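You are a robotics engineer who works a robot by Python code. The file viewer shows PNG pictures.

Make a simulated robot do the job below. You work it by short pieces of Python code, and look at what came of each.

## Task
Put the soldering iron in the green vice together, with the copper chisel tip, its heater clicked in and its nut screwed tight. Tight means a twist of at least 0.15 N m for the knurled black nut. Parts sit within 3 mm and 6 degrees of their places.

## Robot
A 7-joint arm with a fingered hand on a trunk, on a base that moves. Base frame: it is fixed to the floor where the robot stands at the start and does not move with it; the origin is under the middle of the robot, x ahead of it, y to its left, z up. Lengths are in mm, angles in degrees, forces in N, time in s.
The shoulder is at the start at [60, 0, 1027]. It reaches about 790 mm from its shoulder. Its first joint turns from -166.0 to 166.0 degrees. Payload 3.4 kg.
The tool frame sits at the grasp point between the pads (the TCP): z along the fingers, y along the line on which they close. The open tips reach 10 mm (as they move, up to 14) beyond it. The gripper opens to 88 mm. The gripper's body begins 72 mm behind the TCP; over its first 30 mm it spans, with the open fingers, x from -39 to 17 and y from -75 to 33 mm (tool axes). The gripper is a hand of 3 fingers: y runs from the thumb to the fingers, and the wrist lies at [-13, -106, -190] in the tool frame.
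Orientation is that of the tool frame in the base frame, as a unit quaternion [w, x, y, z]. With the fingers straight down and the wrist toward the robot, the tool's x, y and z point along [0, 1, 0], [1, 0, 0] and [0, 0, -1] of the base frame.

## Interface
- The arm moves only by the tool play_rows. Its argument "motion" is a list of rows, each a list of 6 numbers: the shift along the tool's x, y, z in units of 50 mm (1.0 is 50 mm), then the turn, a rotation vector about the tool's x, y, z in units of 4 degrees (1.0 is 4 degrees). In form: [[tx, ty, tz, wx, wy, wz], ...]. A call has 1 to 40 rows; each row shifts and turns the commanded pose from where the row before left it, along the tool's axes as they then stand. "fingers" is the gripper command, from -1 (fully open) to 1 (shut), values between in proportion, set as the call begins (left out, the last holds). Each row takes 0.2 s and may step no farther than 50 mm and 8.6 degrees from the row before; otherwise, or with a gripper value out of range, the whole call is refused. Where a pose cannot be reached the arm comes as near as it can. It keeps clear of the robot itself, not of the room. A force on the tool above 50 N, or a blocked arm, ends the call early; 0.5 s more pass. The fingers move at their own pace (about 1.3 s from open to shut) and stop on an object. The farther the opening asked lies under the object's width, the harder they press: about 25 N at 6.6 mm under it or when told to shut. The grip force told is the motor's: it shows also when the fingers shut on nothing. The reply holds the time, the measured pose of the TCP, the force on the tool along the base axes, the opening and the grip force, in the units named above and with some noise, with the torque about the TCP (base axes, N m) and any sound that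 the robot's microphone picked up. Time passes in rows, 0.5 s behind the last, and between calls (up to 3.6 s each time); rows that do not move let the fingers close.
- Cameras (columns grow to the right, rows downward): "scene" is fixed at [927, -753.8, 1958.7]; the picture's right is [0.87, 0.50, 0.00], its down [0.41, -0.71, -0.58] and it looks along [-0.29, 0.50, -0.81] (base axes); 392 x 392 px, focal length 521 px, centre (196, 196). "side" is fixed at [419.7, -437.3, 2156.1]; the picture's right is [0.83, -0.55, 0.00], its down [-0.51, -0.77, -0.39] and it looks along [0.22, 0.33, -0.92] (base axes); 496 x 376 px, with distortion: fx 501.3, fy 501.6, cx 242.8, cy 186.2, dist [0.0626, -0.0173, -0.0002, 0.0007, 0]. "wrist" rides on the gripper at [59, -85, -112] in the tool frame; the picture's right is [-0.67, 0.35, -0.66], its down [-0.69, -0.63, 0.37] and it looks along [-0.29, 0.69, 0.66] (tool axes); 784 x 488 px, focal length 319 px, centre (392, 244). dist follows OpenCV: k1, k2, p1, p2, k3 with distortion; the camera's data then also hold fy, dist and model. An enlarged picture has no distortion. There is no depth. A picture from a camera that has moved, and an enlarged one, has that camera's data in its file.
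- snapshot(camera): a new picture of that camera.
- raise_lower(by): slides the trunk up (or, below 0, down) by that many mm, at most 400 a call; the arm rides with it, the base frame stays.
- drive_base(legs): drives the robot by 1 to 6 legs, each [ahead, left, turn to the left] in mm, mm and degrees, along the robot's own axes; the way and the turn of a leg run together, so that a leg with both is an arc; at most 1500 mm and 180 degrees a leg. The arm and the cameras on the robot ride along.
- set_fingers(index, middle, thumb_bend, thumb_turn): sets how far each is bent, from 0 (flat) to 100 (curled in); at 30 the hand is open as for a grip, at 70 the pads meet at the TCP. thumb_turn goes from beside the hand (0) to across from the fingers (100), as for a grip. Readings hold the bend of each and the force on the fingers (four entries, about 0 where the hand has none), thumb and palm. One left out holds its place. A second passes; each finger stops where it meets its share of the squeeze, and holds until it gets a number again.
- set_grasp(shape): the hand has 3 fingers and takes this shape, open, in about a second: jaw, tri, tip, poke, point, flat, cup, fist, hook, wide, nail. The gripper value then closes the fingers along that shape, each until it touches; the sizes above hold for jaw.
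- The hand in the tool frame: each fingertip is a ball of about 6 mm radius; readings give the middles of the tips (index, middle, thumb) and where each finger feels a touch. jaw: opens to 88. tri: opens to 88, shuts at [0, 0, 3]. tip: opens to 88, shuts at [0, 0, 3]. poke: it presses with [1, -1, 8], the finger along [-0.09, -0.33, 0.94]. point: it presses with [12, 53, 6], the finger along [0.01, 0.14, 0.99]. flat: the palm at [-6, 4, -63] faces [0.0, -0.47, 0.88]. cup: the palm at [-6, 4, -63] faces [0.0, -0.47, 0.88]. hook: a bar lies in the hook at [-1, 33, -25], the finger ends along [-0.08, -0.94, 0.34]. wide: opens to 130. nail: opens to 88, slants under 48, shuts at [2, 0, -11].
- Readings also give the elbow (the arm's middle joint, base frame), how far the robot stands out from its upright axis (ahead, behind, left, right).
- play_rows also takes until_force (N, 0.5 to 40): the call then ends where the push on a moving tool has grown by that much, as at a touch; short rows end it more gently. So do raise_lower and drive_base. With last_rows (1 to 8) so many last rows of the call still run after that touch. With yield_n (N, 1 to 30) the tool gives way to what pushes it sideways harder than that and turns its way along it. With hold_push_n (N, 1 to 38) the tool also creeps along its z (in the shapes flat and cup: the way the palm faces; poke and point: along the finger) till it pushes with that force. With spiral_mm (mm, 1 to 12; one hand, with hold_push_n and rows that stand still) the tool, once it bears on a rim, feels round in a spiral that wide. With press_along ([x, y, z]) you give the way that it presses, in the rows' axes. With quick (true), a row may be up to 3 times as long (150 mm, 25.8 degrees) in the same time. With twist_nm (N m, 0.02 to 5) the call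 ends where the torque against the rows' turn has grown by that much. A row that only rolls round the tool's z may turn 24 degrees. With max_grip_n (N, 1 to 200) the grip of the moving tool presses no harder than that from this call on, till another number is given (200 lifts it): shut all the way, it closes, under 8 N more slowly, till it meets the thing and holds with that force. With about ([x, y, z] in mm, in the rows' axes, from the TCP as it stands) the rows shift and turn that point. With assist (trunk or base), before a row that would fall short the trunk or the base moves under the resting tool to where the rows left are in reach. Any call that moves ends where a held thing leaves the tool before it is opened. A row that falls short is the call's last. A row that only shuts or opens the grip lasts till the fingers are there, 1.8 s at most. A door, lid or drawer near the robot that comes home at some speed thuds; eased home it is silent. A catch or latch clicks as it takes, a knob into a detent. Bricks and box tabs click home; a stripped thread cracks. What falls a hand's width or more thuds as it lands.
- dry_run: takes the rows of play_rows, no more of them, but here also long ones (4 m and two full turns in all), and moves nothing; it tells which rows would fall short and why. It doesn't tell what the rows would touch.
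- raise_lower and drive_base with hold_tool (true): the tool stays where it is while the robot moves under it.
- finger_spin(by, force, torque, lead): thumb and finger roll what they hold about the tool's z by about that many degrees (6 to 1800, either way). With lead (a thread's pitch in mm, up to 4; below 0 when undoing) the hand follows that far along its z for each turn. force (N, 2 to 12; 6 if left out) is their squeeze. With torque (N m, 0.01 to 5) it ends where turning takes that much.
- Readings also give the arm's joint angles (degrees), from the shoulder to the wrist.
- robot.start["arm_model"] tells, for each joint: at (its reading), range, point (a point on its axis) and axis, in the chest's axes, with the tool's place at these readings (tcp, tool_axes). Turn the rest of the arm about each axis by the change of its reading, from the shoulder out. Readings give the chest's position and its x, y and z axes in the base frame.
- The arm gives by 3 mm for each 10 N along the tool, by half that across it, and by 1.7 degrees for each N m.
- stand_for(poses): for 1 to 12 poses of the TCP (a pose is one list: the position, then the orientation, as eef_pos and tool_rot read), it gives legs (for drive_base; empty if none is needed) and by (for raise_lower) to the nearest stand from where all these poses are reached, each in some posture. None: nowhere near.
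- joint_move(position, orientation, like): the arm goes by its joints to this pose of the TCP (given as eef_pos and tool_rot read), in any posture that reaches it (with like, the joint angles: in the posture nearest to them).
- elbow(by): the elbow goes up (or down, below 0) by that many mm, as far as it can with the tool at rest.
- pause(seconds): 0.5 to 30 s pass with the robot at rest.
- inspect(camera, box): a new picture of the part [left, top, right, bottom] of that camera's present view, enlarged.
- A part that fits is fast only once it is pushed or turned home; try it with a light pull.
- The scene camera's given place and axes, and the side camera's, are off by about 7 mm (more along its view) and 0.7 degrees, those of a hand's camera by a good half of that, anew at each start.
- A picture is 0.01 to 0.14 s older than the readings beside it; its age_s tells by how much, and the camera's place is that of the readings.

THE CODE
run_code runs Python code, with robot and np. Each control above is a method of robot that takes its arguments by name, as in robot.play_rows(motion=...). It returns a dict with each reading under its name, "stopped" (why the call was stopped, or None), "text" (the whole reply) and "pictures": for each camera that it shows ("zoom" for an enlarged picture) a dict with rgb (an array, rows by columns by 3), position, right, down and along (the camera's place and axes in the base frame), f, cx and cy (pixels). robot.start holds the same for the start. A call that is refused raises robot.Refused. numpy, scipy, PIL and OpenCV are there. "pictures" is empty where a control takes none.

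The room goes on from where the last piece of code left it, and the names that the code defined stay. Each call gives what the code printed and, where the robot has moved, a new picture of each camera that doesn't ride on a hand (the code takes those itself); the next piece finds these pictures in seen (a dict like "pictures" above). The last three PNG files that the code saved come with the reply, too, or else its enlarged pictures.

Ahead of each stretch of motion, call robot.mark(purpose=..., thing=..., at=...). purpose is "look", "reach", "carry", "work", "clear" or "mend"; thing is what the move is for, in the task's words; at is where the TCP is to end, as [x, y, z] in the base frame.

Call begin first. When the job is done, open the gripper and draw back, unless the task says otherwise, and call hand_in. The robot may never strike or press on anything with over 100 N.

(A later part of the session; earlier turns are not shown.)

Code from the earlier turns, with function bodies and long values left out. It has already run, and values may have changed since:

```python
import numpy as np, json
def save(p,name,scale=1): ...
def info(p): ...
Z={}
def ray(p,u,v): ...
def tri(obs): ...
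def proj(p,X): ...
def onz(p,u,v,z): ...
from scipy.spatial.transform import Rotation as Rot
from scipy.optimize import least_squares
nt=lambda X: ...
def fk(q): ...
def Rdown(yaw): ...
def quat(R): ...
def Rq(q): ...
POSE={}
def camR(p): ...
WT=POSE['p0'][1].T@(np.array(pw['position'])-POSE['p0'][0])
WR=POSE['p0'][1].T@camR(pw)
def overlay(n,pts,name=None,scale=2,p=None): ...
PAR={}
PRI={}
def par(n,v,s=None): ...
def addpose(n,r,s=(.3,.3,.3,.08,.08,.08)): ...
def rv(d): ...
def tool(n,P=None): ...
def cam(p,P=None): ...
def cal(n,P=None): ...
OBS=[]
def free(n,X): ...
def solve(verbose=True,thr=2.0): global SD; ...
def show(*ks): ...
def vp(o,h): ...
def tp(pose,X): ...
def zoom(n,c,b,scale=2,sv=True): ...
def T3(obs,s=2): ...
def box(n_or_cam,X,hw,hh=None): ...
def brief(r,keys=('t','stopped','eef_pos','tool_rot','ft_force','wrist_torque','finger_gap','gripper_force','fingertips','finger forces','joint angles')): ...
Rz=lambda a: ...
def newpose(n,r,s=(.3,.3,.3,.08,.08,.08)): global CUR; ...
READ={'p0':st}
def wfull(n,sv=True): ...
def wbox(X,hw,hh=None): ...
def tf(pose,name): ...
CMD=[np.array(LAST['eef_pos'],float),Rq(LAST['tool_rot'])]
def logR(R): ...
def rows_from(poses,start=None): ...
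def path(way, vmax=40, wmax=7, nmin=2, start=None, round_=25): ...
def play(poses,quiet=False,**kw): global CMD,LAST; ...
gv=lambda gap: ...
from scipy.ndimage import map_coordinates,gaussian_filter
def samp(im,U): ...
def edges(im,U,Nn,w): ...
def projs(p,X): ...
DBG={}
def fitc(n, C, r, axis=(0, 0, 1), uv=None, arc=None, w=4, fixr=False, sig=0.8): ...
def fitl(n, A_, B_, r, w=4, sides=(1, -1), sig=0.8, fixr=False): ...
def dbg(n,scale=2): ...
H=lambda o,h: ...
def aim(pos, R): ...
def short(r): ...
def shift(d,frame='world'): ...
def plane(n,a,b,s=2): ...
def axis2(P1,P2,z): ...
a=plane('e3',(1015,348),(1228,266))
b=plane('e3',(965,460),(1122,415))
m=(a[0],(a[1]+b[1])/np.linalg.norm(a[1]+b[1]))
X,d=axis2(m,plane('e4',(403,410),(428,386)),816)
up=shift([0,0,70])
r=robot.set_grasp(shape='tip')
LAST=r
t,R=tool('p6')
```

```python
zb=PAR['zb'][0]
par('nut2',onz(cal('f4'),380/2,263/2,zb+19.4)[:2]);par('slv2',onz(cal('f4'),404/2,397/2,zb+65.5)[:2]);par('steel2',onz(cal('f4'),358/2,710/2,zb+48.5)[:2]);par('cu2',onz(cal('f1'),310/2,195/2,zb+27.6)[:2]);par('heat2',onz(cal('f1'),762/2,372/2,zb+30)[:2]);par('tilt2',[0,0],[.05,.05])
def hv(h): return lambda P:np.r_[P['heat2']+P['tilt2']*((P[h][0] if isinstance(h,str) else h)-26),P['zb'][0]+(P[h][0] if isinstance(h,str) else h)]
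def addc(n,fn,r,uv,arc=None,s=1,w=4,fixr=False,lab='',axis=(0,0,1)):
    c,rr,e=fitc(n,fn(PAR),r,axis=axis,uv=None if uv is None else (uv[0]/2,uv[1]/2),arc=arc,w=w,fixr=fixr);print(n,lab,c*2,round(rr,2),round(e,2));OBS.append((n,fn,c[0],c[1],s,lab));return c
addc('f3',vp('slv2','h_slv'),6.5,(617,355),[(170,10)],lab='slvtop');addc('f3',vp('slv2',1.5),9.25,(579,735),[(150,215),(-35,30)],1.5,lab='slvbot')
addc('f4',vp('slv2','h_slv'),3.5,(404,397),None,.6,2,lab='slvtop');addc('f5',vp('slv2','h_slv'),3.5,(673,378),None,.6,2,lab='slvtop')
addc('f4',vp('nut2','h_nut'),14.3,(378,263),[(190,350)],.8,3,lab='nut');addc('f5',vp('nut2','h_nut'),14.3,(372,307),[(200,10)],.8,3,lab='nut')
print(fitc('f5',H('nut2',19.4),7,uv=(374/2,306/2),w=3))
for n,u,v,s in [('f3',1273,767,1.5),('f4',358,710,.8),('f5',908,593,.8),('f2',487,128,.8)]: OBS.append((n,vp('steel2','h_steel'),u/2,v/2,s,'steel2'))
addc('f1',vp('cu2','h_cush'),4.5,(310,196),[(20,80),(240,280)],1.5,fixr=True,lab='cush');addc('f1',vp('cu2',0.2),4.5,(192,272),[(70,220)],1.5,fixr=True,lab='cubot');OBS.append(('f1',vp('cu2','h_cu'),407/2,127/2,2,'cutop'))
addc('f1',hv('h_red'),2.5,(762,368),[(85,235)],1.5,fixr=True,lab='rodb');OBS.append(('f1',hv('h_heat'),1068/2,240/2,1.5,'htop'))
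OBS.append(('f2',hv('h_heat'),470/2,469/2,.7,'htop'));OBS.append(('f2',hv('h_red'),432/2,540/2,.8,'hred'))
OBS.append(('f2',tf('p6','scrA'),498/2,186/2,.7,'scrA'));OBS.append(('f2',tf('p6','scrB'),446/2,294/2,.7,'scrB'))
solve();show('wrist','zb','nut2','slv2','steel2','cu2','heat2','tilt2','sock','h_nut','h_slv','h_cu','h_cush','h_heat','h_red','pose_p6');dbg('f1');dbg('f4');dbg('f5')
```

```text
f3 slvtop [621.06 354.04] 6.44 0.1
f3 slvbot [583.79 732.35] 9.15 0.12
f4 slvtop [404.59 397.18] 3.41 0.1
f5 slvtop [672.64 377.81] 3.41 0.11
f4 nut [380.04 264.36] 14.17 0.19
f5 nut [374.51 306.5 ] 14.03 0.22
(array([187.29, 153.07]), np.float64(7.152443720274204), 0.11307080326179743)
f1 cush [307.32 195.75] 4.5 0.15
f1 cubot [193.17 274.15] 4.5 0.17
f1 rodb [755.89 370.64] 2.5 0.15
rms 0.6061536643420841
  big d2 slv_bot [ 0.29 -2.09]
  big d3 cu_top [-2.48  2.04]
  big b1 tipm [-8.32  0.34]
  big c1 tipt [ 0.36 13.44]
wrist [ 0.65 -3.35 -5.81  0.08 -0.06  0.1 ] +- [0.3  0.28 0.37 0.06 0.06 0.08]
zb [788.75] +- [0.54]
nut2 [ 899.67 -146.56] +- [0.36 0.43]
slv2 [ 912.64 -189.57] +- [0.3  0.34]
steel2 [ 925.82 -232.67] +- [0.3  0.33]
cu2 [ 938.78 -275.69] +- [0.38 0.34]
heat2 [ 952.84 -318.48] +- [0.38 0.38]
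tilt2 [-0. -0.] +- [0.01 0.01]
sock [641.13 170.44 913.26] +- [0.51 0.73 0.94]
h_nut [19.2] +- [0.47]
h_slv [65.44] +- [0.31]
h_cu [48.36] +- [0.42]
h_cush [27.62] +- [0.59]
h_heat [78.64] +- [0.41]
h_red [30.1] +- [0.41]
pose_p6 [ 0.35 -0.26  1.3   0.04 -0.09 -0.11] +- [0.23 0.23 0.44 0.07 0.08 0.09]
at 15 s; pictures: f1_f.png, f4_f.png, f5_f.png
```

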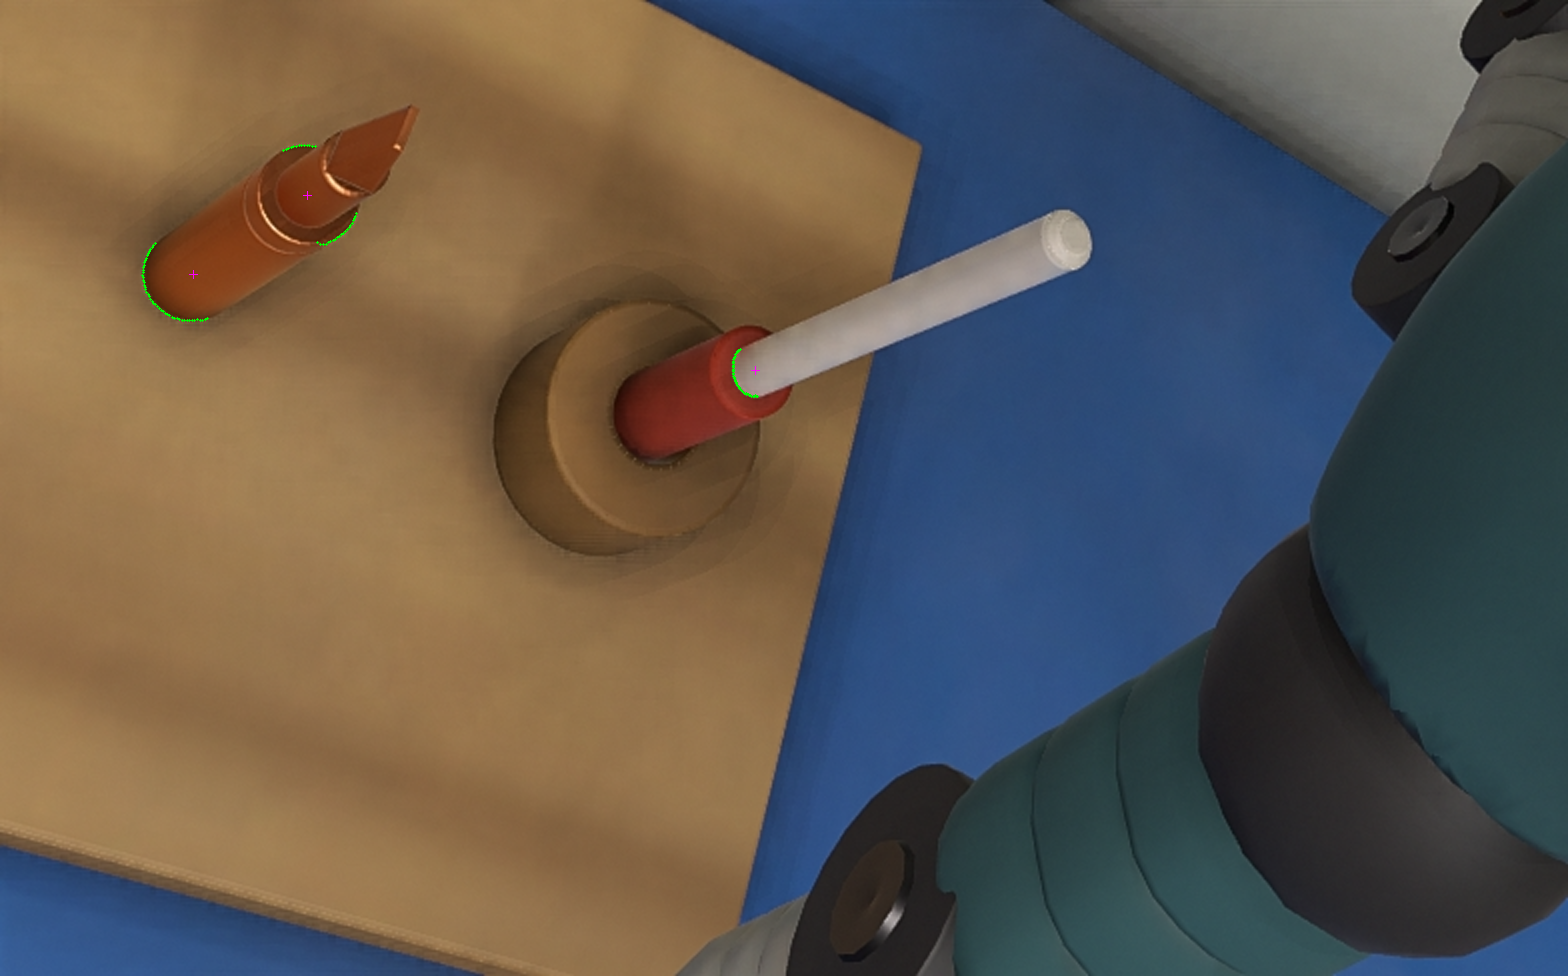

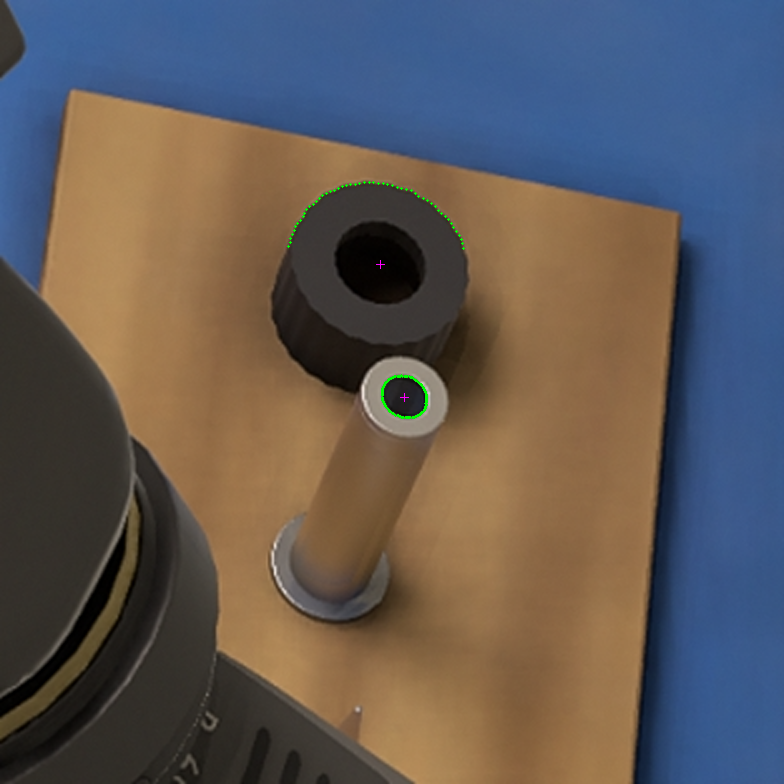

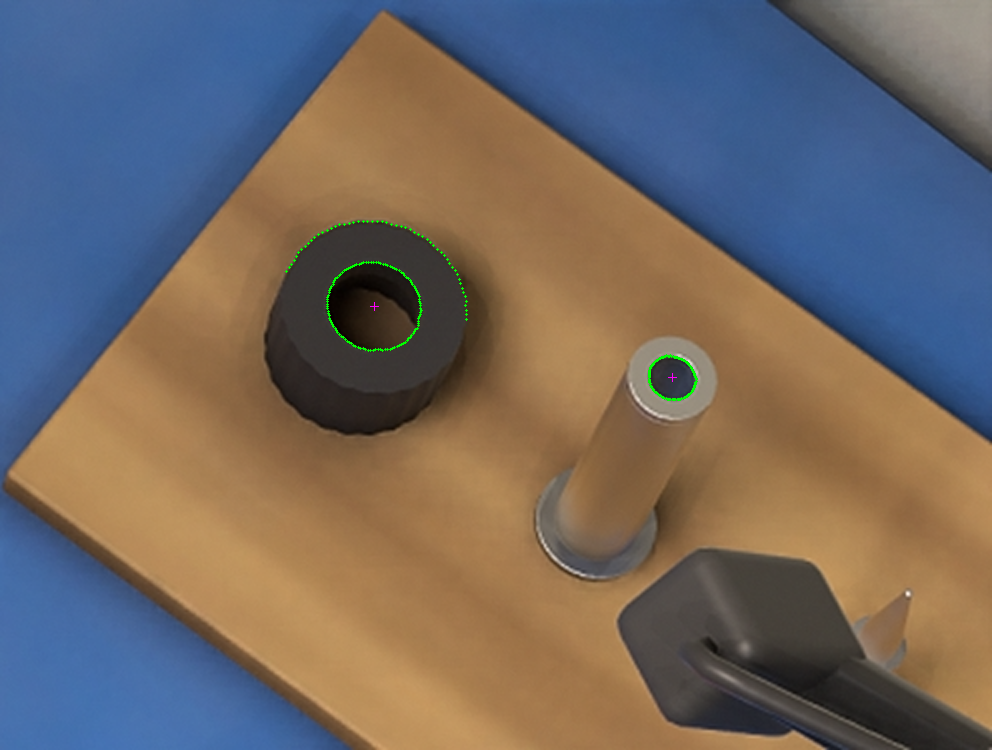

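```python
for k in PRI:
    if k.startswith('pose_'): PRI[k]=(PRI[k][0],np.array([.4,.4,.5,.1,.1,.1]))
def toolcam(p): 
    R=camR(p)@WR.T;return np.array(p['position'])-R@WT,R
for n in('wf_p6','f1','f3'): print(toolcam(Z[n])[0],logR(toolcam(Z[n])[1]@POSE['p6'][1].T))
solve(False);show('wrist','zb','heat2','tilt2','pose_p6','pose_p2','pose_p3')
t,R=tool('p6')
def onx(n,u,v,x,pose):
    t,R=tool(pose);o,d=ray(cal(n),u/2,v/2);o=R.T@(o-t);d=R.T@d;return o+d*(x-o[0])/d[0]
print('mid PIP',onx('f2',517,466,-15.5,'p6'),'mid DIP',onx('f2',405,396,-14.5,'p6'))
print('mid DIP wrist',onx('f1',1422,228,-1,'p6'))
def Rt(yaw,ty=0,tx=0): return Rdown(yaw)@rv([0,ty,0])@rv([tx,0,0])
for yaw in(0,10,20,30):
    Rg=Rt(yaw,15);g=hv(26)(PAR)-Rg@[0,0,2.8];w=g+Rg@[-13,-106,-190]
    print(yaw,g,np.linalg.norm(w-[282,-302,1027]))
```

```text
[ 931.87 -315.01  889.07] [0.05 0.1  0.08]
[ 931.87 -315.01  889.07] [0.05 0.1  0.08]
[ 931.87 -315.01  889.07] [0.05 0.1  0.08]
wrist [ 0.63 -3.3  -5.77  0.09 -0.06  0.08] +- [0.32 0.31 0.39 0.08 0.07 0.09]
zb [788.59] +- [0.63]
heat2 [ 952.91 -318.58] +- [0.41 0.42]
tilt2 [-0. -0.] +- [0.01 0.01]
pose_p6 [ 0.29 -0.32  1.56  0.06 -0.09 -0.1 ] +- [0.27 0.28 0.51 0.08 0.09 0.1 ]
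pose_p2 [-0.28  0.61 -0.8   0.03  0.01  0.02] +- [0.26 0.28 0.44 0.07 0.07 0.08]
pose_p3 [ 0.   -0.13 -0.24 -0.01  0.07  0.  ] +- [0.28 0.29 0.43 0.09 0.1  0.1 ]
mid PIP [-15.5   27.5  -22.67] mid DIP [-14.5    1.57 -25.09]
mid DIP wrist [ -1.     2.43 -25.1 ]
0 [ 952.91 -319.3   817.3 ] 571.1762282350976
10 [ 953.04 -319.29  817.3 ] 586.1183521302554
20 [ 953.16 -319.26  817.3 ] 603.7884589487995
30 [ 953.27 -319.2   817.3 ] 623.4426736829287
at 15 s; pictures: none, as the robot has not moved
```

```python
for n in ('p1','p2','p3','p4','p5','p6'):
    tt,RR=toolcam(Z['wf_'+n]);print(n,tt-POSE[n][0],logR(RR@POSE[n][1].T));POSE[n]=(tt,Rot.from_matrix(RR).as_matrix())
solve();show('wrist','zb','heat2','tilt2','cu2','pose_p6','pose_p2','pose_p3','pose_p1')
r=robot.snapshot(camera='wrist');print(r['text'],r.keys())
for yaw in(-10,-20,-30):
    Rg=Rt(yaw,15);g=hv(26)(PAR)-Rg@[0,0,2.8];w=g+Rg@[-13,-106,-190]
    print(yaw,g,np.linalg.norm(w-[282,-302,1027]))
```

```text
p1 [0.24 0.89 1.53] [ 0.11  0.01 -0.11]
p2 [-0.16  0.26  2.29] [ 0.02  0.12 -0.12]
p3 [0.86 0.69 0.95] [ 0.19 -0.01 -0.01]
p4 [-0.91  1.09  0.28] [0.05 0.09 0.08]
p5 [-0.97  1.05  0.33] [0.02 0.08 0.08]
p6 [-0.53  0.89 -0.03] [0.05 0.1  0.08]
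rms 0.5479053831092536
  big d3 cu_top [-2.55  2.08]
  big b1 tipt [8.36 1.57]
wrist [ 1.11 -4.18 -6.63  0.08 -0.06  0.06] +- [0.32 0.3  0.38 0.08 0.07 0.09]
zb [789.57] +- [0.63]
heat2 [ 953.13 -318.02] +- [0.43 0.41]
tilt2 [-0. -0.] +- [0.01 0.01]
cu2 [ 939.09 -275.28] +- [0.42 0.38]
pose_p6 [ 0.56 -0.22  1.36  0.01 -0.03 -0.07] +- [0.29 0.27 0.51 0.08 0.08 0.09]
pose_p2 [-0.17  0.54 -1.02  0.07  0.01  0.02] +- [0.27 0.27 0.45 0.08 0.07 0.08]
pose_p3 [-0.43 -0.07 -0.09 -0.02  0.02 -0.  ] +- [0.3  0.28 0.42 0.09 0.09 0.1 ]
pose_p1 [-0.09 -0.22 -0.04 -0.05 -0.    0.05] +- [0.32 0.3  0.43 0.07 0.07 0.07]
taken dict_keys(['stopped', 'text', 'taken', 'pictures'])
-10 [ 953.01 -318.73  818.28] 559.7597238244969
-20 [ 952.88 -318.7   818.28] 552.2432633168894
-30 [ 952.77 -318.64  818.28] 549.1138822211088
at 15 s; pictures: none, as the robot has not moved
```

```python
for n in READ: POSE[n]=(np.array(READ[n]['eef_pos'],float),Rq(READ[n]['tool_rot']))
WR=Rot.from_matrix(WR).as_matrix()
def cam(p,P=None):
    P=P or PAR;d=P[p['cam']]
    if p['cam']=='wrist':
        t,Rt_=tool(p['pose'],P);R=Rt_@WR;c=t+Rt_@WT
    else: R=camR(p);c=np.array(p['position'],float)
    return c+R@d[:3],R@rv(d[3:])
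for k in PRI:
    if k.startswith('pose_'): PRI[k]=(PRI[k][0],np.array([.3,.3,.3,.08,.08,.08]))
solve();show('wrist','zb','heat2','tilt2','cu2','sock','pose_p6','pose_p2','pose_p3','pose_p1','pose_p0')
RH=Rt(-20,15);g=hv(26)(PAR)-RH@[0,0,2.8];print(g)
way=path([(g+[0,0,62],RH),(g,RH)],vmax=22,wmax=6,round_=8);print(len(way))
print(robot.dry_run(motion=rows_from(way))['text'])
# clearance of the heater's top to the fingertips on the way
for p_,R_ in way: print(R_.T@(hv(78.6)(PAR)-p_),end=' ')
```

```text
rms 0.5494912388872276
  big d3 cu_top [-2.56  2.01]
  big db board_c3 [2.13 0.47]
  big b1 tipt [8.75 1.19]
wrist [ 1.28 -4.41 -7.    0.01 -0.09  0.15] +- [0.3  0.27 0.36 0.06 0.06 0.08]
zb [788.52] +- [0.5]
heat2 [ 953.02 -318.7 ] +- [0.37 0.36]
tilt2 [-0. -0.] +- [0.01 0.01]
cu2 [ 939.08 -275.92] +- [0.36 0.32]
sock [641.48 170.67 913.17] +- [0.51 0.73 0.92]
pose_p6 [ 0.03 -0.06  0.17 -0.01  0.   -0.01] +- [0.2  0.2  0.26 0.06 0.07 0.07]
pose_p2 [-0.27  0.15 -0.07  0.03  0.02 -0.03] +- [0.2  0.19 0.24 0.06 0.06 0.07]
pose_p3 [ 0.17 -0.07 -0.15  0.03  0.02  0.  ] +- [0.22 0.21 0.26 0.07 0.07 0.08]
pose_p1 [ 0.    0.07  0.19  0.01 -0.07  0.01] +- [0.25 0.24 0.3  0.06 0.06 0.06]
pose_p0 [ 0.03 -0.09 -0.13 -0.02  0.03 -0.01] +- [0.28 0.28 0.29 0.06 0.06 0.06]
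[ 952.77 -319.38  817.22]
10
every row is in reach
fingertips at the last pose, as now bent (base frame): [[1000.0, -336.0, 816.0], [945.0, -334.0, 853.0], [906.0, -302.0, 817.0]]
[-1.42 19.87 21.37] [-1.07 17.04 20.13] [-0.88 12.54 18.12] [-1.13  7.84 15.92] [-1.83  3.23 13.61] [-1.08  0.03  6.2 ] [  4.16  -0.02 -13.41] [  9.2   -0.02 -32.22] [ 12.38  -0.02 -44.1 ] [ 13.44  -0.02 -48.05]
at 15 s; pictures: scene, side
```

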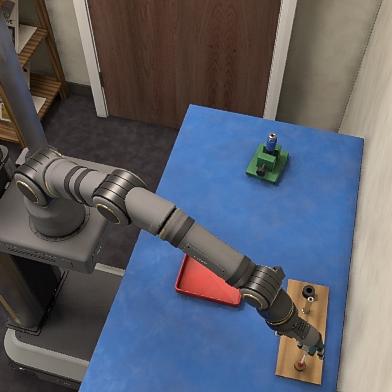

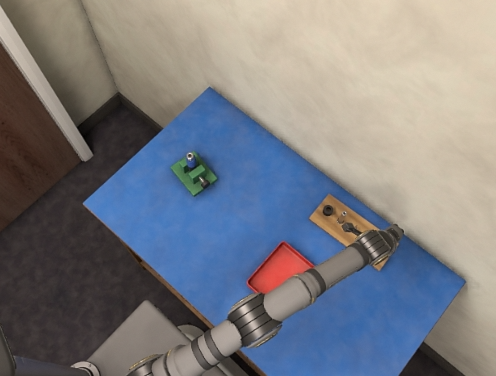

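```python
# fold the steady offset between my aim and the readings into my record of the aim
CMD=[CMD[0]+np.array([1.3,.15,-.25]),rv([.08,.24,.08])@CMD[1]]
RH=Rt(-20,17);g=hv(25.5)(PAR)-RH@[0,0,2.8];print(g)
robot.mark(purpose='mend',thing='heater',at=[float(x) for x in g])
way=path([(g+[0,0,63],RH),(g,RH)],vmax=20,wmax=6,round_=8);way+=[way[-1]]*2
r=play(way,quiet=True,fingers=gv(24));short(r)
newpose('p7',r);wfull('wf_p7',False);t,R=tool('p7')
zoom('g1','wrist',wbox(t,85));zoom('g2','scene',box('scene',t,30))
print('heater in tool',R.T@(hv(25.5)(PAR)-t))
```

```text
[ 952.74 -319.47  816.7 ]
  err to aim [-0.84  0.27  1.5 ] [ 0.18 -0.01 -0.01]
t=17.4; eef_pos=[951.9, -319.2, 818.2]; ft_force=[-0.1, -0.9, -0.2]; wrist_torque=[-0.01, 0.0, -0.01]; finger_gap=23.4; gripper_force=0.1; fingertips=[[-0.3, 17.7, 2.8], [-6.6, -3.2, -40.7], [0.4, -19.3, 1.4]]; finger forces=[0.0, 0.0, 0.0, 0.0, 0.0, 0.0]; bend=[59.0, 93.0, 60.0, 100.0] | stopped: None
   > mean force: [-0.17, 0.06, -0.09]
heater in tool [-0.42  0.88  4.25]
at 17 s; pictures: scene, side, g1.png, g2.png
```

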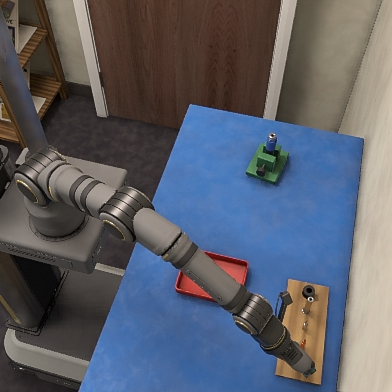

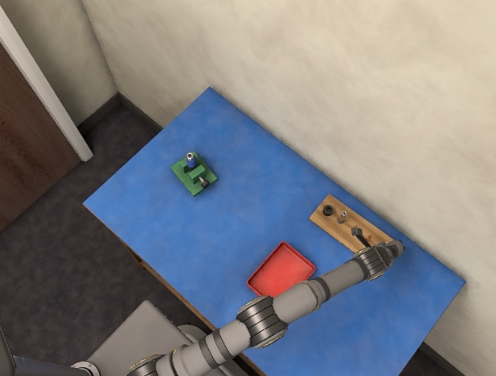

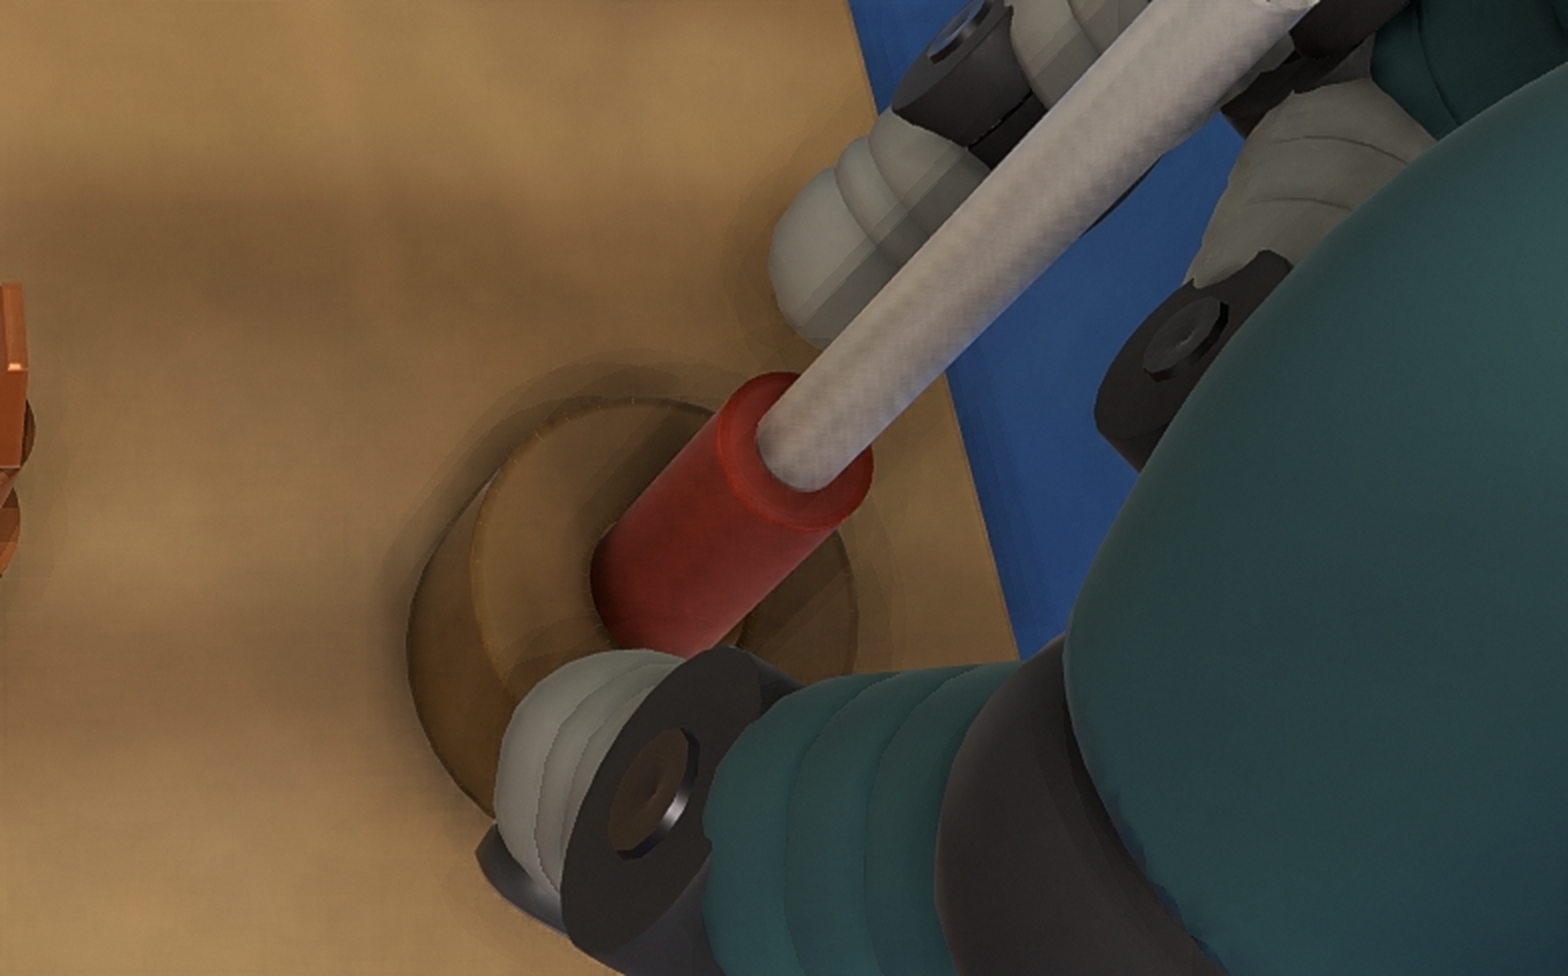

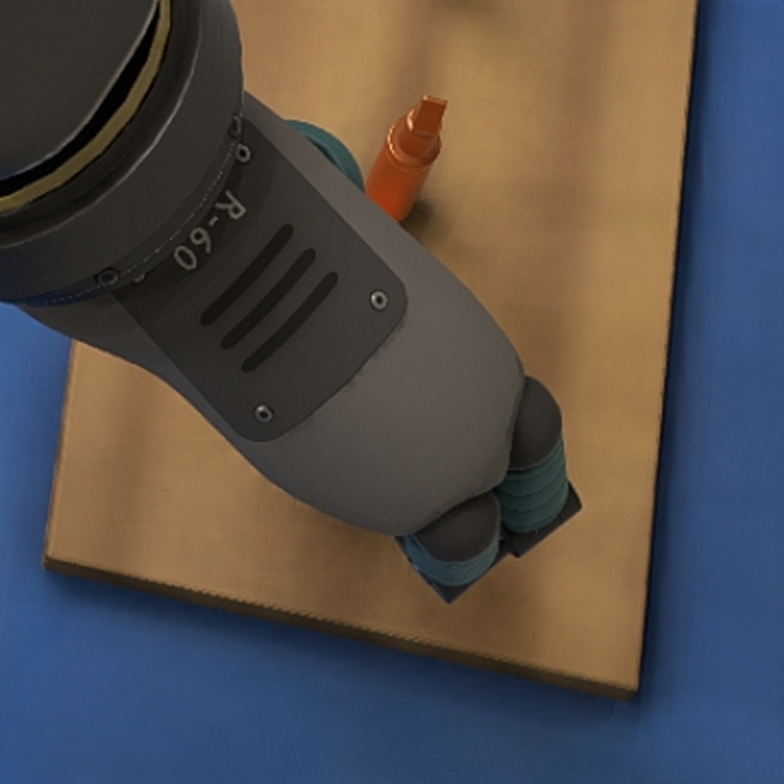

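```python
print('pred',proj(cal('g1'),hv('h_red')(PAR))*2)
addc('g1',hv('h_red'),2.5,(800,447),[(50,200)],2,fixr=True,lab='rodb')
a,b,rr,e=fitl('g1',hv(40)(PAR),hv(68)(PAR),2.5,w=10);print(a,b,rr,e,proj(cal('g1'),hv(40)(PAR)),proj(cal('g1'),hv(68)(PAR)))
OBS.append(('g2',tf('p7','scrA'),379/2,299/2,.7,'scrA'));OBS.append(('g2',tf('p7','scrB'),263/2,413/2,.7,'scrB'));OBS.append(('g2',vp('cu2','h_cu'),436/2,100/2,.8,'cutop'))
solve();show('heat2','tilt2','cu2','pose_p7','zb')
t,R=tool('p7');c=R.T@(hv(25.5)(PAR)-t);print(c)
d=c-[0,-.5,2.6];print('shift',d)
a=shift(d,'tool');r=play([a]*3,quiet=True,fingers=gv(15));short(r)
newpose('p8',r);t,R=tool('p8');print('heater in tool',R.T@(hv(25.5)(PAR)-t))
```

```text
pred [784.62 462.99]
g1 rodb [801.22 446.3 ] 2.5 0.14
[430.37 191.85] [563.35  55.25] 2.4877546242002744 0.04792639207257854 [430.92 192.41] [564.91  56.79]
rms 0.550654157929775
  big d3 cu_top [-2.58  2.01]
  big db board_c3 [2.11 0.47]
  big b1 tipt [8.76 0.94]
heat2 [ 953.33 -319.03] +- [0.35 0.32]
tilt2 [-0.  0.] +- [0.01 0.01]
cu2 [ 939.35 -276.08] +- [0.3  0.29]
pose_p7 [-0.61  0.3  -0.18 -0.   -0.03 -0.01] +- [0.26 0.24 0.28 0.08 0.08 0.08]
zb [788.52] +- [0.48]
[-0.64  1.96  3.99]
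shift [-0.64  2.46  1.39]
  err to aim [-1.88 -1.1   0.62] [ 0.15 -0.16 -0.03]
t=18.6; eef_pos=[953.1, -321.6, 815.8]; ft_force=[-0.1, 0.6, -0.1]; wrist_torque=[-0.02, -0.05, 0.01]; finger_gap=14.4; gripper_force=8.5; fingertips=[[1.6, 6.7, 1.7], [-7.0, -3.4, -43.1], [1.3, -9.4, 0.6]]; finger forces=[8.2, 0.0, 0.0, 0.0, 8.2, 0.0]; bend=[70.0, 96.0, 64.0, 100.0] | stopped: None
   > mean force: [0.03, -0.05, -0.08]
   > touch: [[0.8, 4.4, 2.4], -, [0.9, -4.6, 0.5]]
heater in tool [ 1.85 -0.67  2.44]
at 19 s; pictures: scene, side
```

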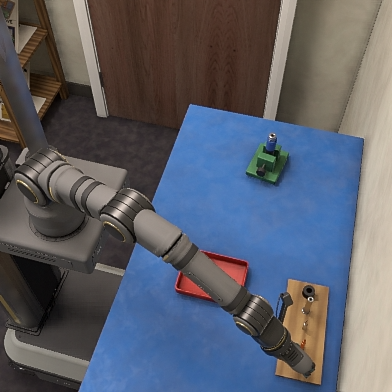

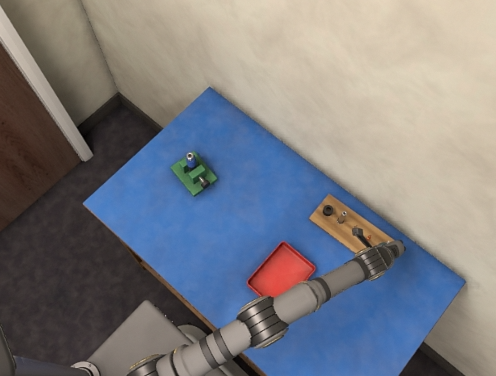

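```python
print(LAST['text'])
wfull('wf_p8',False);zoom('h4','wrist',wbox(t-[0,0,-12],110));zoom('h5','scene',box('scene',t,30))
print(proj(cal('h4'),hv(30)(PAR))*2,proj(cal('h4'),hv(78.6)(PAR))*2)
```

```text
t: 18.6
eef_pos: [953.1, -321.6, 815.8]
tool_rot: [-0.085, 0.81, 0.567, 0.123]
ft_force: [-0.1, 0.6, -0.1]
mean force: [0.03, -0.05, -0.08]
wrist_torque: [-0.02, -0.05, 0.01]
finger_gap: 14.4
gripper_force: 8.5
shape: tip
bend: [70.0, 96.0, 64.0, 100.0]
finger forces: [8.2, 0.0, 0.0, 0.0, 8.2, 0.0]
fingertips: [[1.6, 6.7, 1.7], [-7.0, -3.4, -43.1], [1.3, -9.4, 0.6]]
touch: [[0.8, 4.4, 2.4], -, [0.9, -4.6, 0.5]]
joint angles: [20.9, 67.5, 3.7, 47.8, 3.3, 24.6, 17.2]
elbow: [535.4, -328.2, 1095.5]
joints allow a turn about the tool's z of: [30.0, -40.0]
trunk travel left (down, up): [-500.0, 90.0]
robot x, y, heading: [223.2, -317.0, 14.6]
stands out: [733.0, 268.0, 272.0, 272.0]
chest position: [223.9, -317.4, 1027.0]
chest axes: [[0.9683, 0.2496, -0.0002], [-0.2496, 0.9683, -0.0002], [0.0001, 0.0002, 1.0]]
Traceback (most recent call last):
  File "code31", line 3, in <module>
    wfull('wf_p8',False);zoom('h4','wrist',wbox(t-[0,0,-12],110));zoom('h5','scene',box('scene',t,30))
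                                                                  ~~~~^^^^^^^^^^^^^^^^^^^^^^^^^^^^^^^^
  File "code11", line 4, in zoom
    r=robot.inspect(camera=c,box=[int(round(x)) for x in b]); p=r['pictures']['zoom']; p['cam']=c;p['pose']=CUR;Z[n]=p
Refused: 394 is not a number from 0 to 392
at 19 s; pictures: h4.png
```

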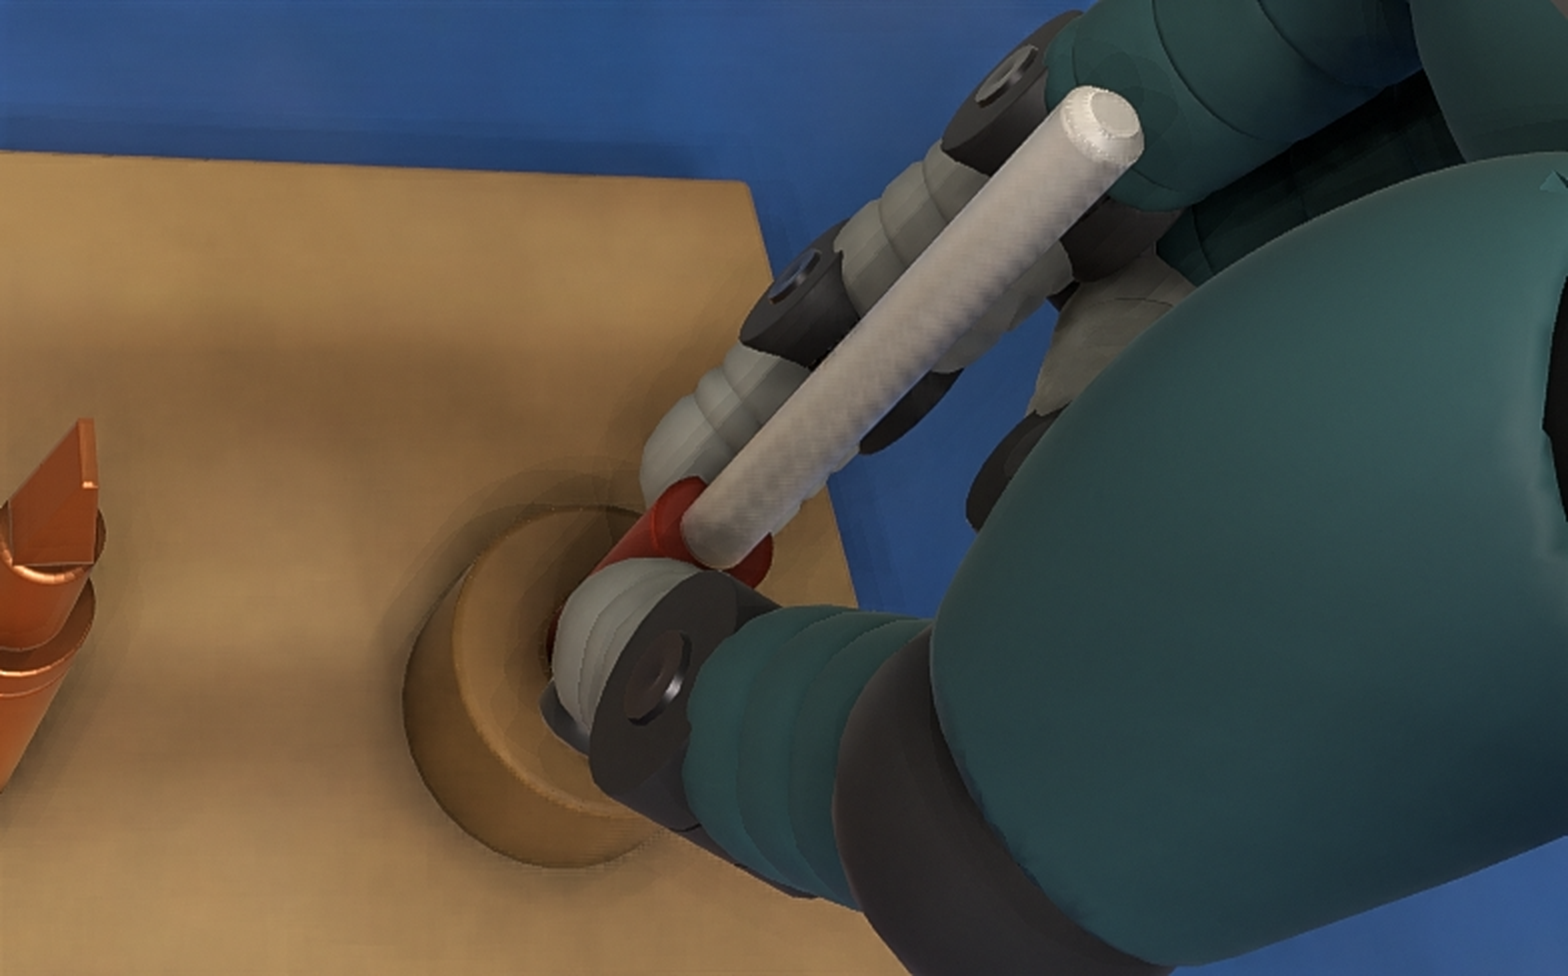

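```python
def clipbox(b,W,H_):
    b=np.array(b,float);dx=max(0,-b[0])-max(0,b[2]-W);dy=max(0,-b[1])-max(0,b[3]-H_);return list(b+[dx,dy,dx,dy])
_zoom=zoom
def zoom(n,c,b,scale=2,sv=True): return _zoom(n,c,clipbox(b,*dict(scene=(392,392),side=(496,376),wrist=(784,488))[c]),scale,sv)
def rays(p,U):
    d=np.array(p['along'])+np.outer((U[:,0]-p['cx'])/p['f'],p['right'])+np.outer((U[:,1]-p['cy'])/p['f'],p['down']);return d/np.linalg.norm(d,axis=1)[:,None]
def fitpose(A,u,feats,pri=(),w=(10,6,3,2),sig=.8,verbose=True,bias=0.0):
    # body of revolution: origin A, axis u. feats: ('cyl',pic,h0,h1,r,sides) or ('cir',pic,h,r,arcs); pri: functions (A,u)->residuals
    A=np.array(A,float);u=np.array(u,float)/np.linalg.norm(u);IM={};PC={}
    for f in feats:
        if f[1] not in IM: IM[f[1]]=gaussian_filter(np.asarray(Z[f[1]]['rgb'],float),(sig,sig,0));PC[f[1]]=cal(f[1])
    for ww in w:
        e1=np.cross(u,[1,.1,0]);e1/=np.linalg.norm(e1);e2=np.cross(u,e1);D=[]
        for f in feats:
            p=PC[f[1]];o=p['position'];k=p['f']/((A-o)@p['along']);wp=ww if Z[f[1]]['cam']=='wrist' else max(1.5,ww/2.5)
            if f[0]=='cyl':
                _,n,h0,h1,r,sides=f;v=A-o;v=v-u*(v@u);dd=np.linalg.norm(v);v/=dd;e=np.cross(u,v)
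                for sg in sides:
                    X=A+np.linspace(h0,h1,int(max(8,min(40,abs(h1-h0)*1.5))))[:,None]*u+r*(sg*e*np.sqrt(1-(r/dd)**2)-v*r/dd);U=projs(p,X);tt=U[-1]-U[0];Nn=np.tile(np.array([tt[1],-tt[0]])/np.linalg.norm(tt),(len(U),1))
                    d,g=edges(IM[n],U,Nn,wp);U=U+Nn*d[:,None];D.append((f,sg,o,rays(p,U),k,U))
            else:
                _,n,h,r,arc=f;a=np.linspace(0,2*np.pi,90,endpoint=False);U=projs(p,A+h*u+r*(np.cos(a)[:,None]*e1+np.sin(a)[:,None]*e2));c0=proj(p,A+h*u)
                Tn=np.roll(U,-1,0)-np.roll(U,1,0);Nn=np.c_[Tn[:,1],-Tn[:,0]];Nn/=np.linalg.norm(Nn,axis=1)[:,None]
                an=np.degrees(np.arctan2(*(U-c0).T[::-1]))%360;m=np.any([((an-a0)%360)<=((a1-a0)%360) for a0,a1 in arc],0) if arc else np.ones(len(a),bool)
                U,Nn=U[m],Nn[m];d,g=edges(IM[n],U,Nn,wp);U=U+Nn*d[:,None];D.append((f,0,o,rays(p,U),k,U))
        def un(x):
            uu=u+x[3]*e1+x[4]*e2;return A+x[:3],uu/np.linalg.norm(uu)
        def res(x,split=False):
            a,uu=un(x);out=[]
            for f,sg,o,dr,k,U in D:
                if f[0]=='cyl':
                    nn=np.cross(dr,uu);nn/=np.linalg.norm(nn,axis=1)[:,None];out.append((nn@(a-o)*sg-f[4])*k)
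                else:
                    c=a+f[2]*uu;X=o+dr*(((c-o)@uu)/(dr@uu))[:,None];out.append((np.linalg.norm(X-c,axis=1)-f[3])*k*.8)
            if split: return out
            return np.concatenate(out+[np.atleast_1d(q(a,uu)) for q in pri]+[x[:3]/20,x[3:]/.5])
        s=least_squares(res,np.zeros(5),loss='cauchy',f_scale=.7,x_scale=[1,1,1,.02,.02]);rs=res(s.x,True);A,u=un(s.x)
    for (f,sg,o,dr,k,U),e in zip(D,rs):
        DBG.setdefault(f[1],[]).append((U,proj(PC[f[1]],A)))
        if verbose: print('   ',f[:4],sg,'med %.2f mad %.2f'%(np.median(e),np.median(np.abs(e-np.median(e)))))
    if verbose: print('   sd',np.sqrt(np.diag(np.linalg.inv(s.jac.T@s.jac)))*[1,1,1,57.3,57.3])
    return A,u
p=cal('h4');A0=onz(p,724/2,535/2,zb+30);B0=onz(p,1106/2,120/2,zb+78.6);print(A0,B0)
A,u=fitpose(A0,B0-A0,[('cyl','h4',8,44,2.49,(1,-1)),('cir','h4',0,2.5,[(70,200)]),('cir','h4',47.7,2.49,[(250,20)])])
t,R=tool('p8');print(A,u,'tilt',np.degrees(np.arccos(u[2])),'tool',R.T@(A-t),R.T@u);dbg('h4')
```

```text
[ 953.51 -321.22  819.26] [ 955.76 -321.69  867.86]
    ('cyl', 'h4', 8, 44) 1 med -0.03 mad 0.10
    ('cyl', 'h4', 8, 44) -1 med 0.06 mad 0.64
    ('cir', 'h4', 0, 2.5) 0 med 0.01 mad 0.18
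    ('cir', 'h4', 47.7, 2.49) 0 med -0.21 mad 0.58
   sd [0.41 0.29 0.75 0.37 0.44]
[ 952.33 -319.86  820.98] [ 0.05 -0.03  1.  ] tilt 3.436645396029893 tool [ 2.84 -1.31 -4.55] [ 0.29  0.06 -0.96]
at 19 s; pictures: h4_f.png
```

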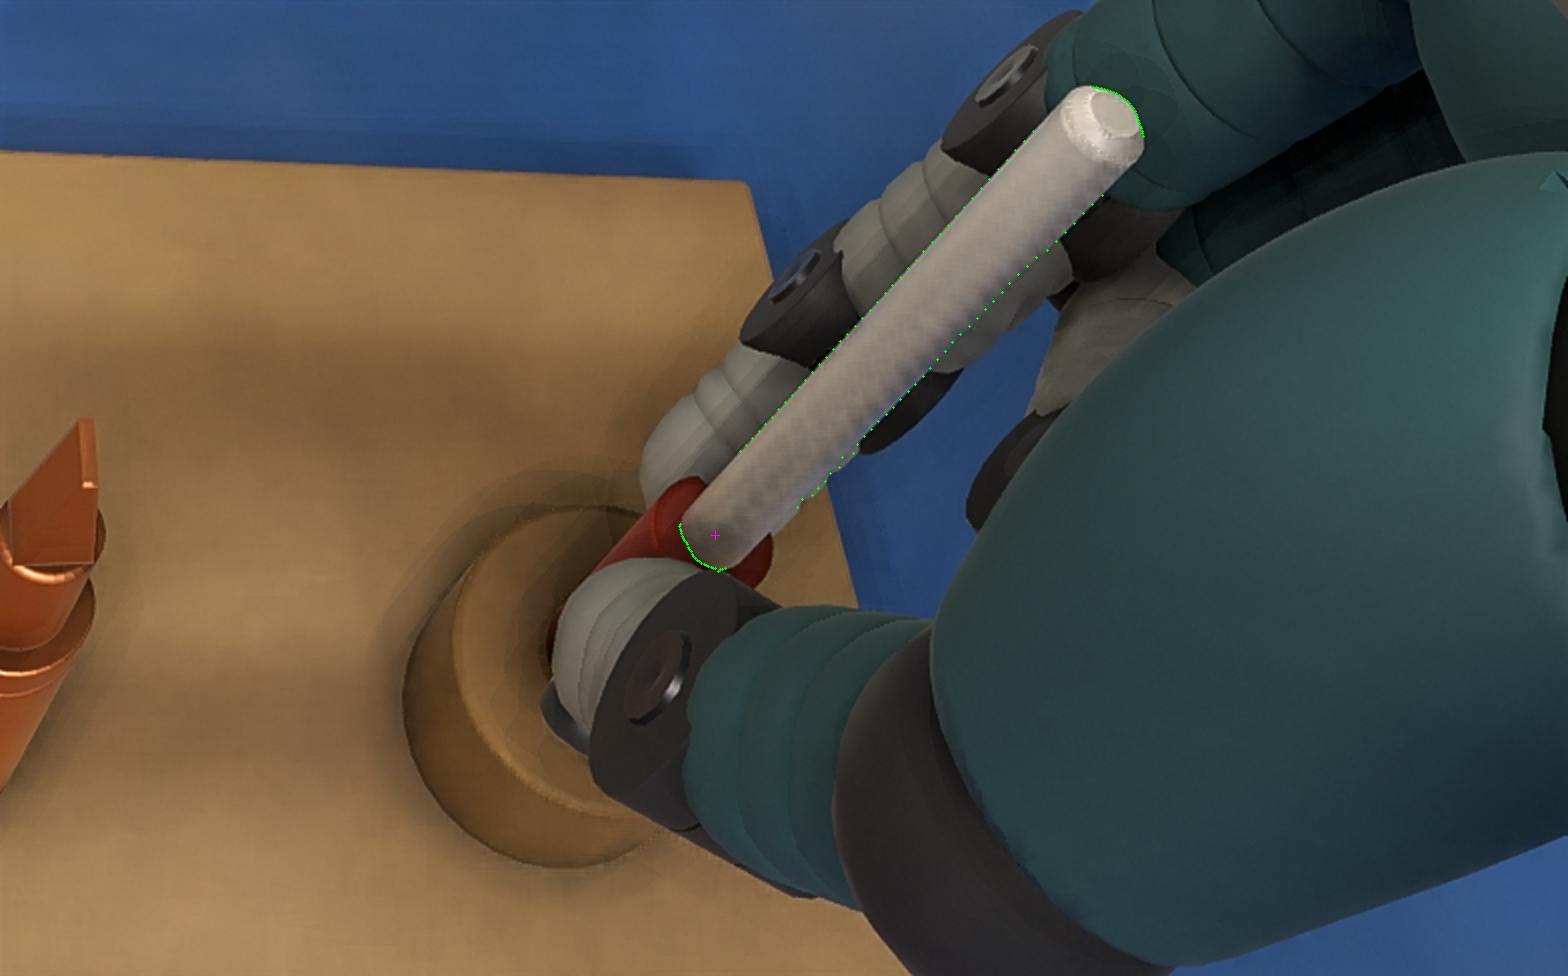

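```python
robot.mark(purpose='carry',thing='heater',at=[641,171,950])
a=shift([-2,0,55]);r=play(path([(CMD[0]+[0,0,25],CMD[1]),a],vmax=12),quiet=True);short(r)
newpose('p9',r);t,R=tool('p9');wfull('wf_p9',False);zoom('i1','wrist',wbox(t+[0,0,8],110))
```

```text
err to aim [  0.42  -0.4  -16.28] [ 0.18 -0.01 -0.01]
t=20.3; eef_pos=[953.4, -320.9, 853.9]; ft_force=[0.7, -1.5, 0.3]; wrist_torque=[0.04, 0.02, 0.0]; finger_gap=14.5; gripper_force=0.0; fingertips=[[0.4, 12.7, 2.8], [-7.1, -3.8, -40.1], [0.0, -14.1, 1.8]]; finger forces=[0.0, 0.1, 0.1, 0.1, 0.0, 0.0]; bend=[63.0, 93.0, 63.0, 100.0] | stopped: stopped in row 7: the held thing left the tool; the commanded pose is now the measured one
   > stopped in row 7: the held thing left the tool; the commanded pose is now the measured one
at 20 s; pictures: scene, side, i1.png
```

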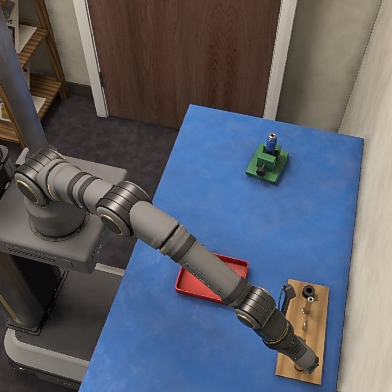

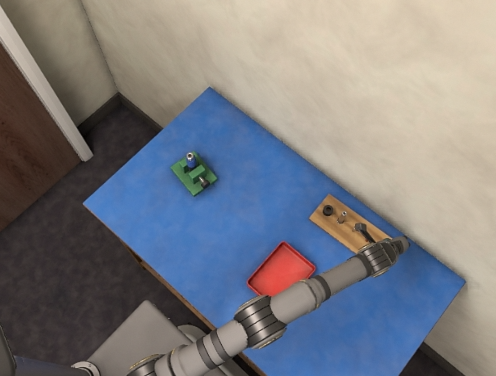

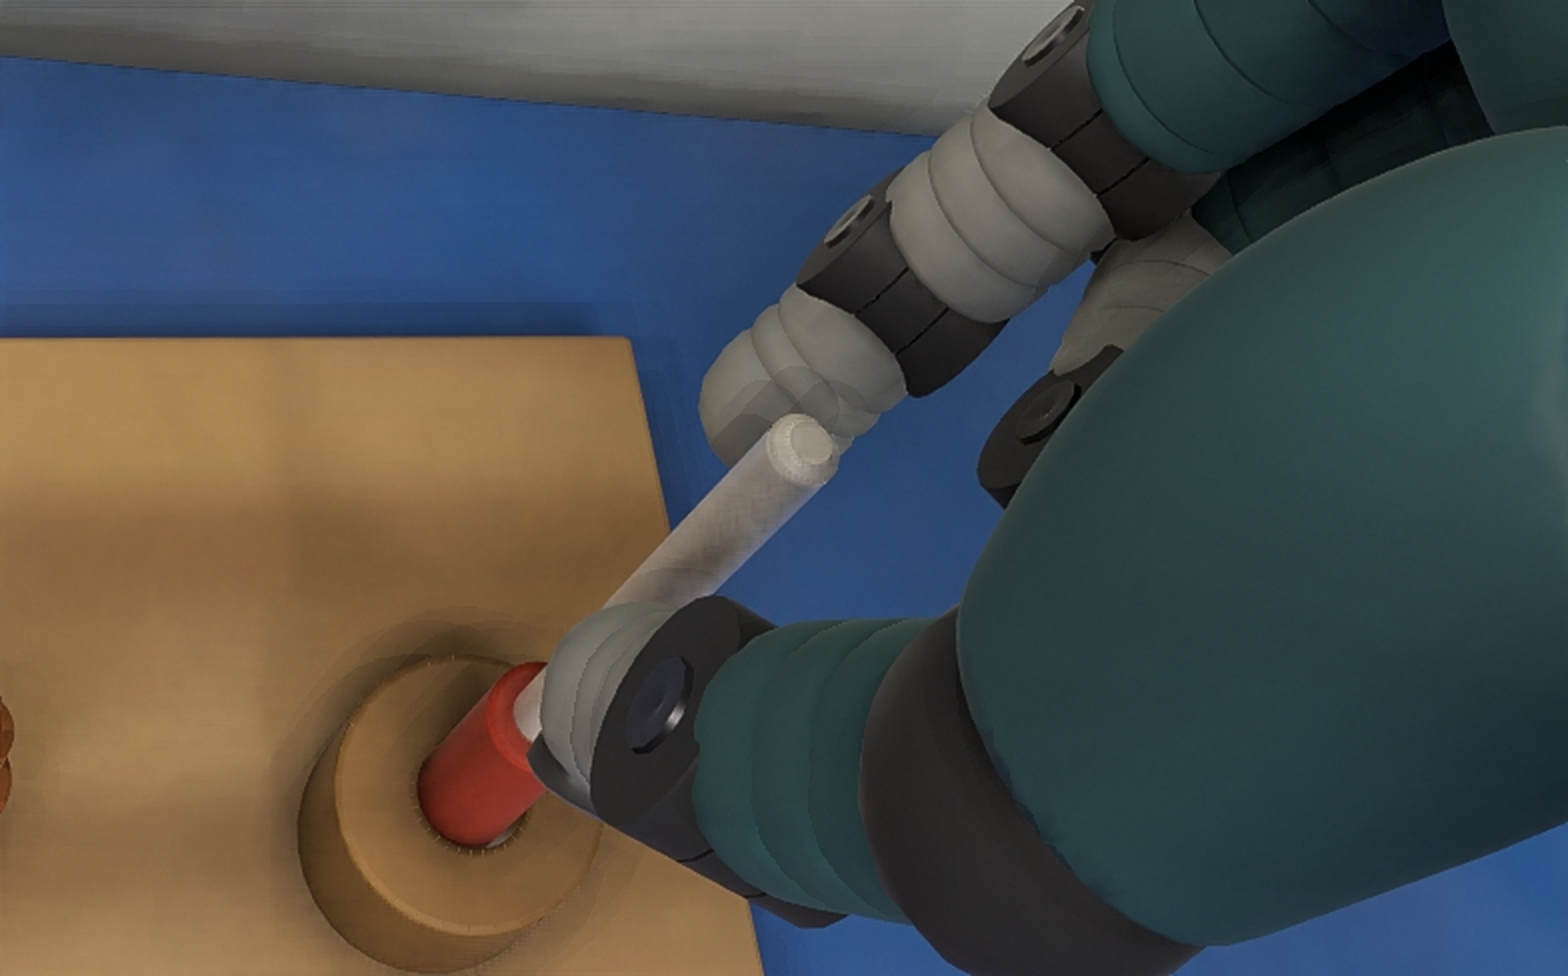

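```python
p=cal('i1');print('pred',proj(p,hv(78.6)(PAR))*2,proj(p,hv(30)(PAR))*2)
A0=onz(p,545/2,718/2,zb+30);B0=onz(p,807/2,445/2,zb+78.6)
zpri=lambda z,s:(lambda a,u:(a[2]-z)/s)
A,u=fitpose(A0,B0-A0,[('cyl','i1',24,44,2.49,(1,-1)),('cyl','i1',-13,-2,4.47,(1,-1)),('cir','i1',-.3,4.47,[(200,260)]),('cir','i1',47.7,2.49,[(250,20)])],pri=[zpri(zb+30.1,.05)])
print(A,u,'grasp point',A-4.6*u,'old',hv(25.5)(PAR));dbg('i1')
zoom('i2','scene',box('scene',t-[0,0,20],34));print(proj(cal('i2'),H('cu2',48.4))*2)
```

```text
pred [792.19 447.72] [536.71 709.27]
    ('cyl', 'i1', 24, 44) 1 med 0.16 mad 0.05
    ('cyl', 'i1', 24, 44) -1 med 0.27 mad 0.05
    ('cyl', 'i1', -13, -2) 1 med -0.24 mad 0.14
    ('cyl', 'i1', -13, -2) -1 med -0.30 mad 0.11
    ('cir', 'i1', -0.3, 4.47) 0 med 0.14 mad 0.49
    ('cir', 'i1', 47.7, 2.49) 0 med 0.27 mad 0.29
   sd [0.19 0.14 0.05 0.22 0.24]
[ 951.55 -318.62  819.36] [ 0.04 -0.03  1.  ] grasp point [ 951.38 -318.49  814.77] old [ 953.33 -319.03  814.02]
[419.02 180.13]
at 20 s; pictures: i1_f.png, i2.png
```

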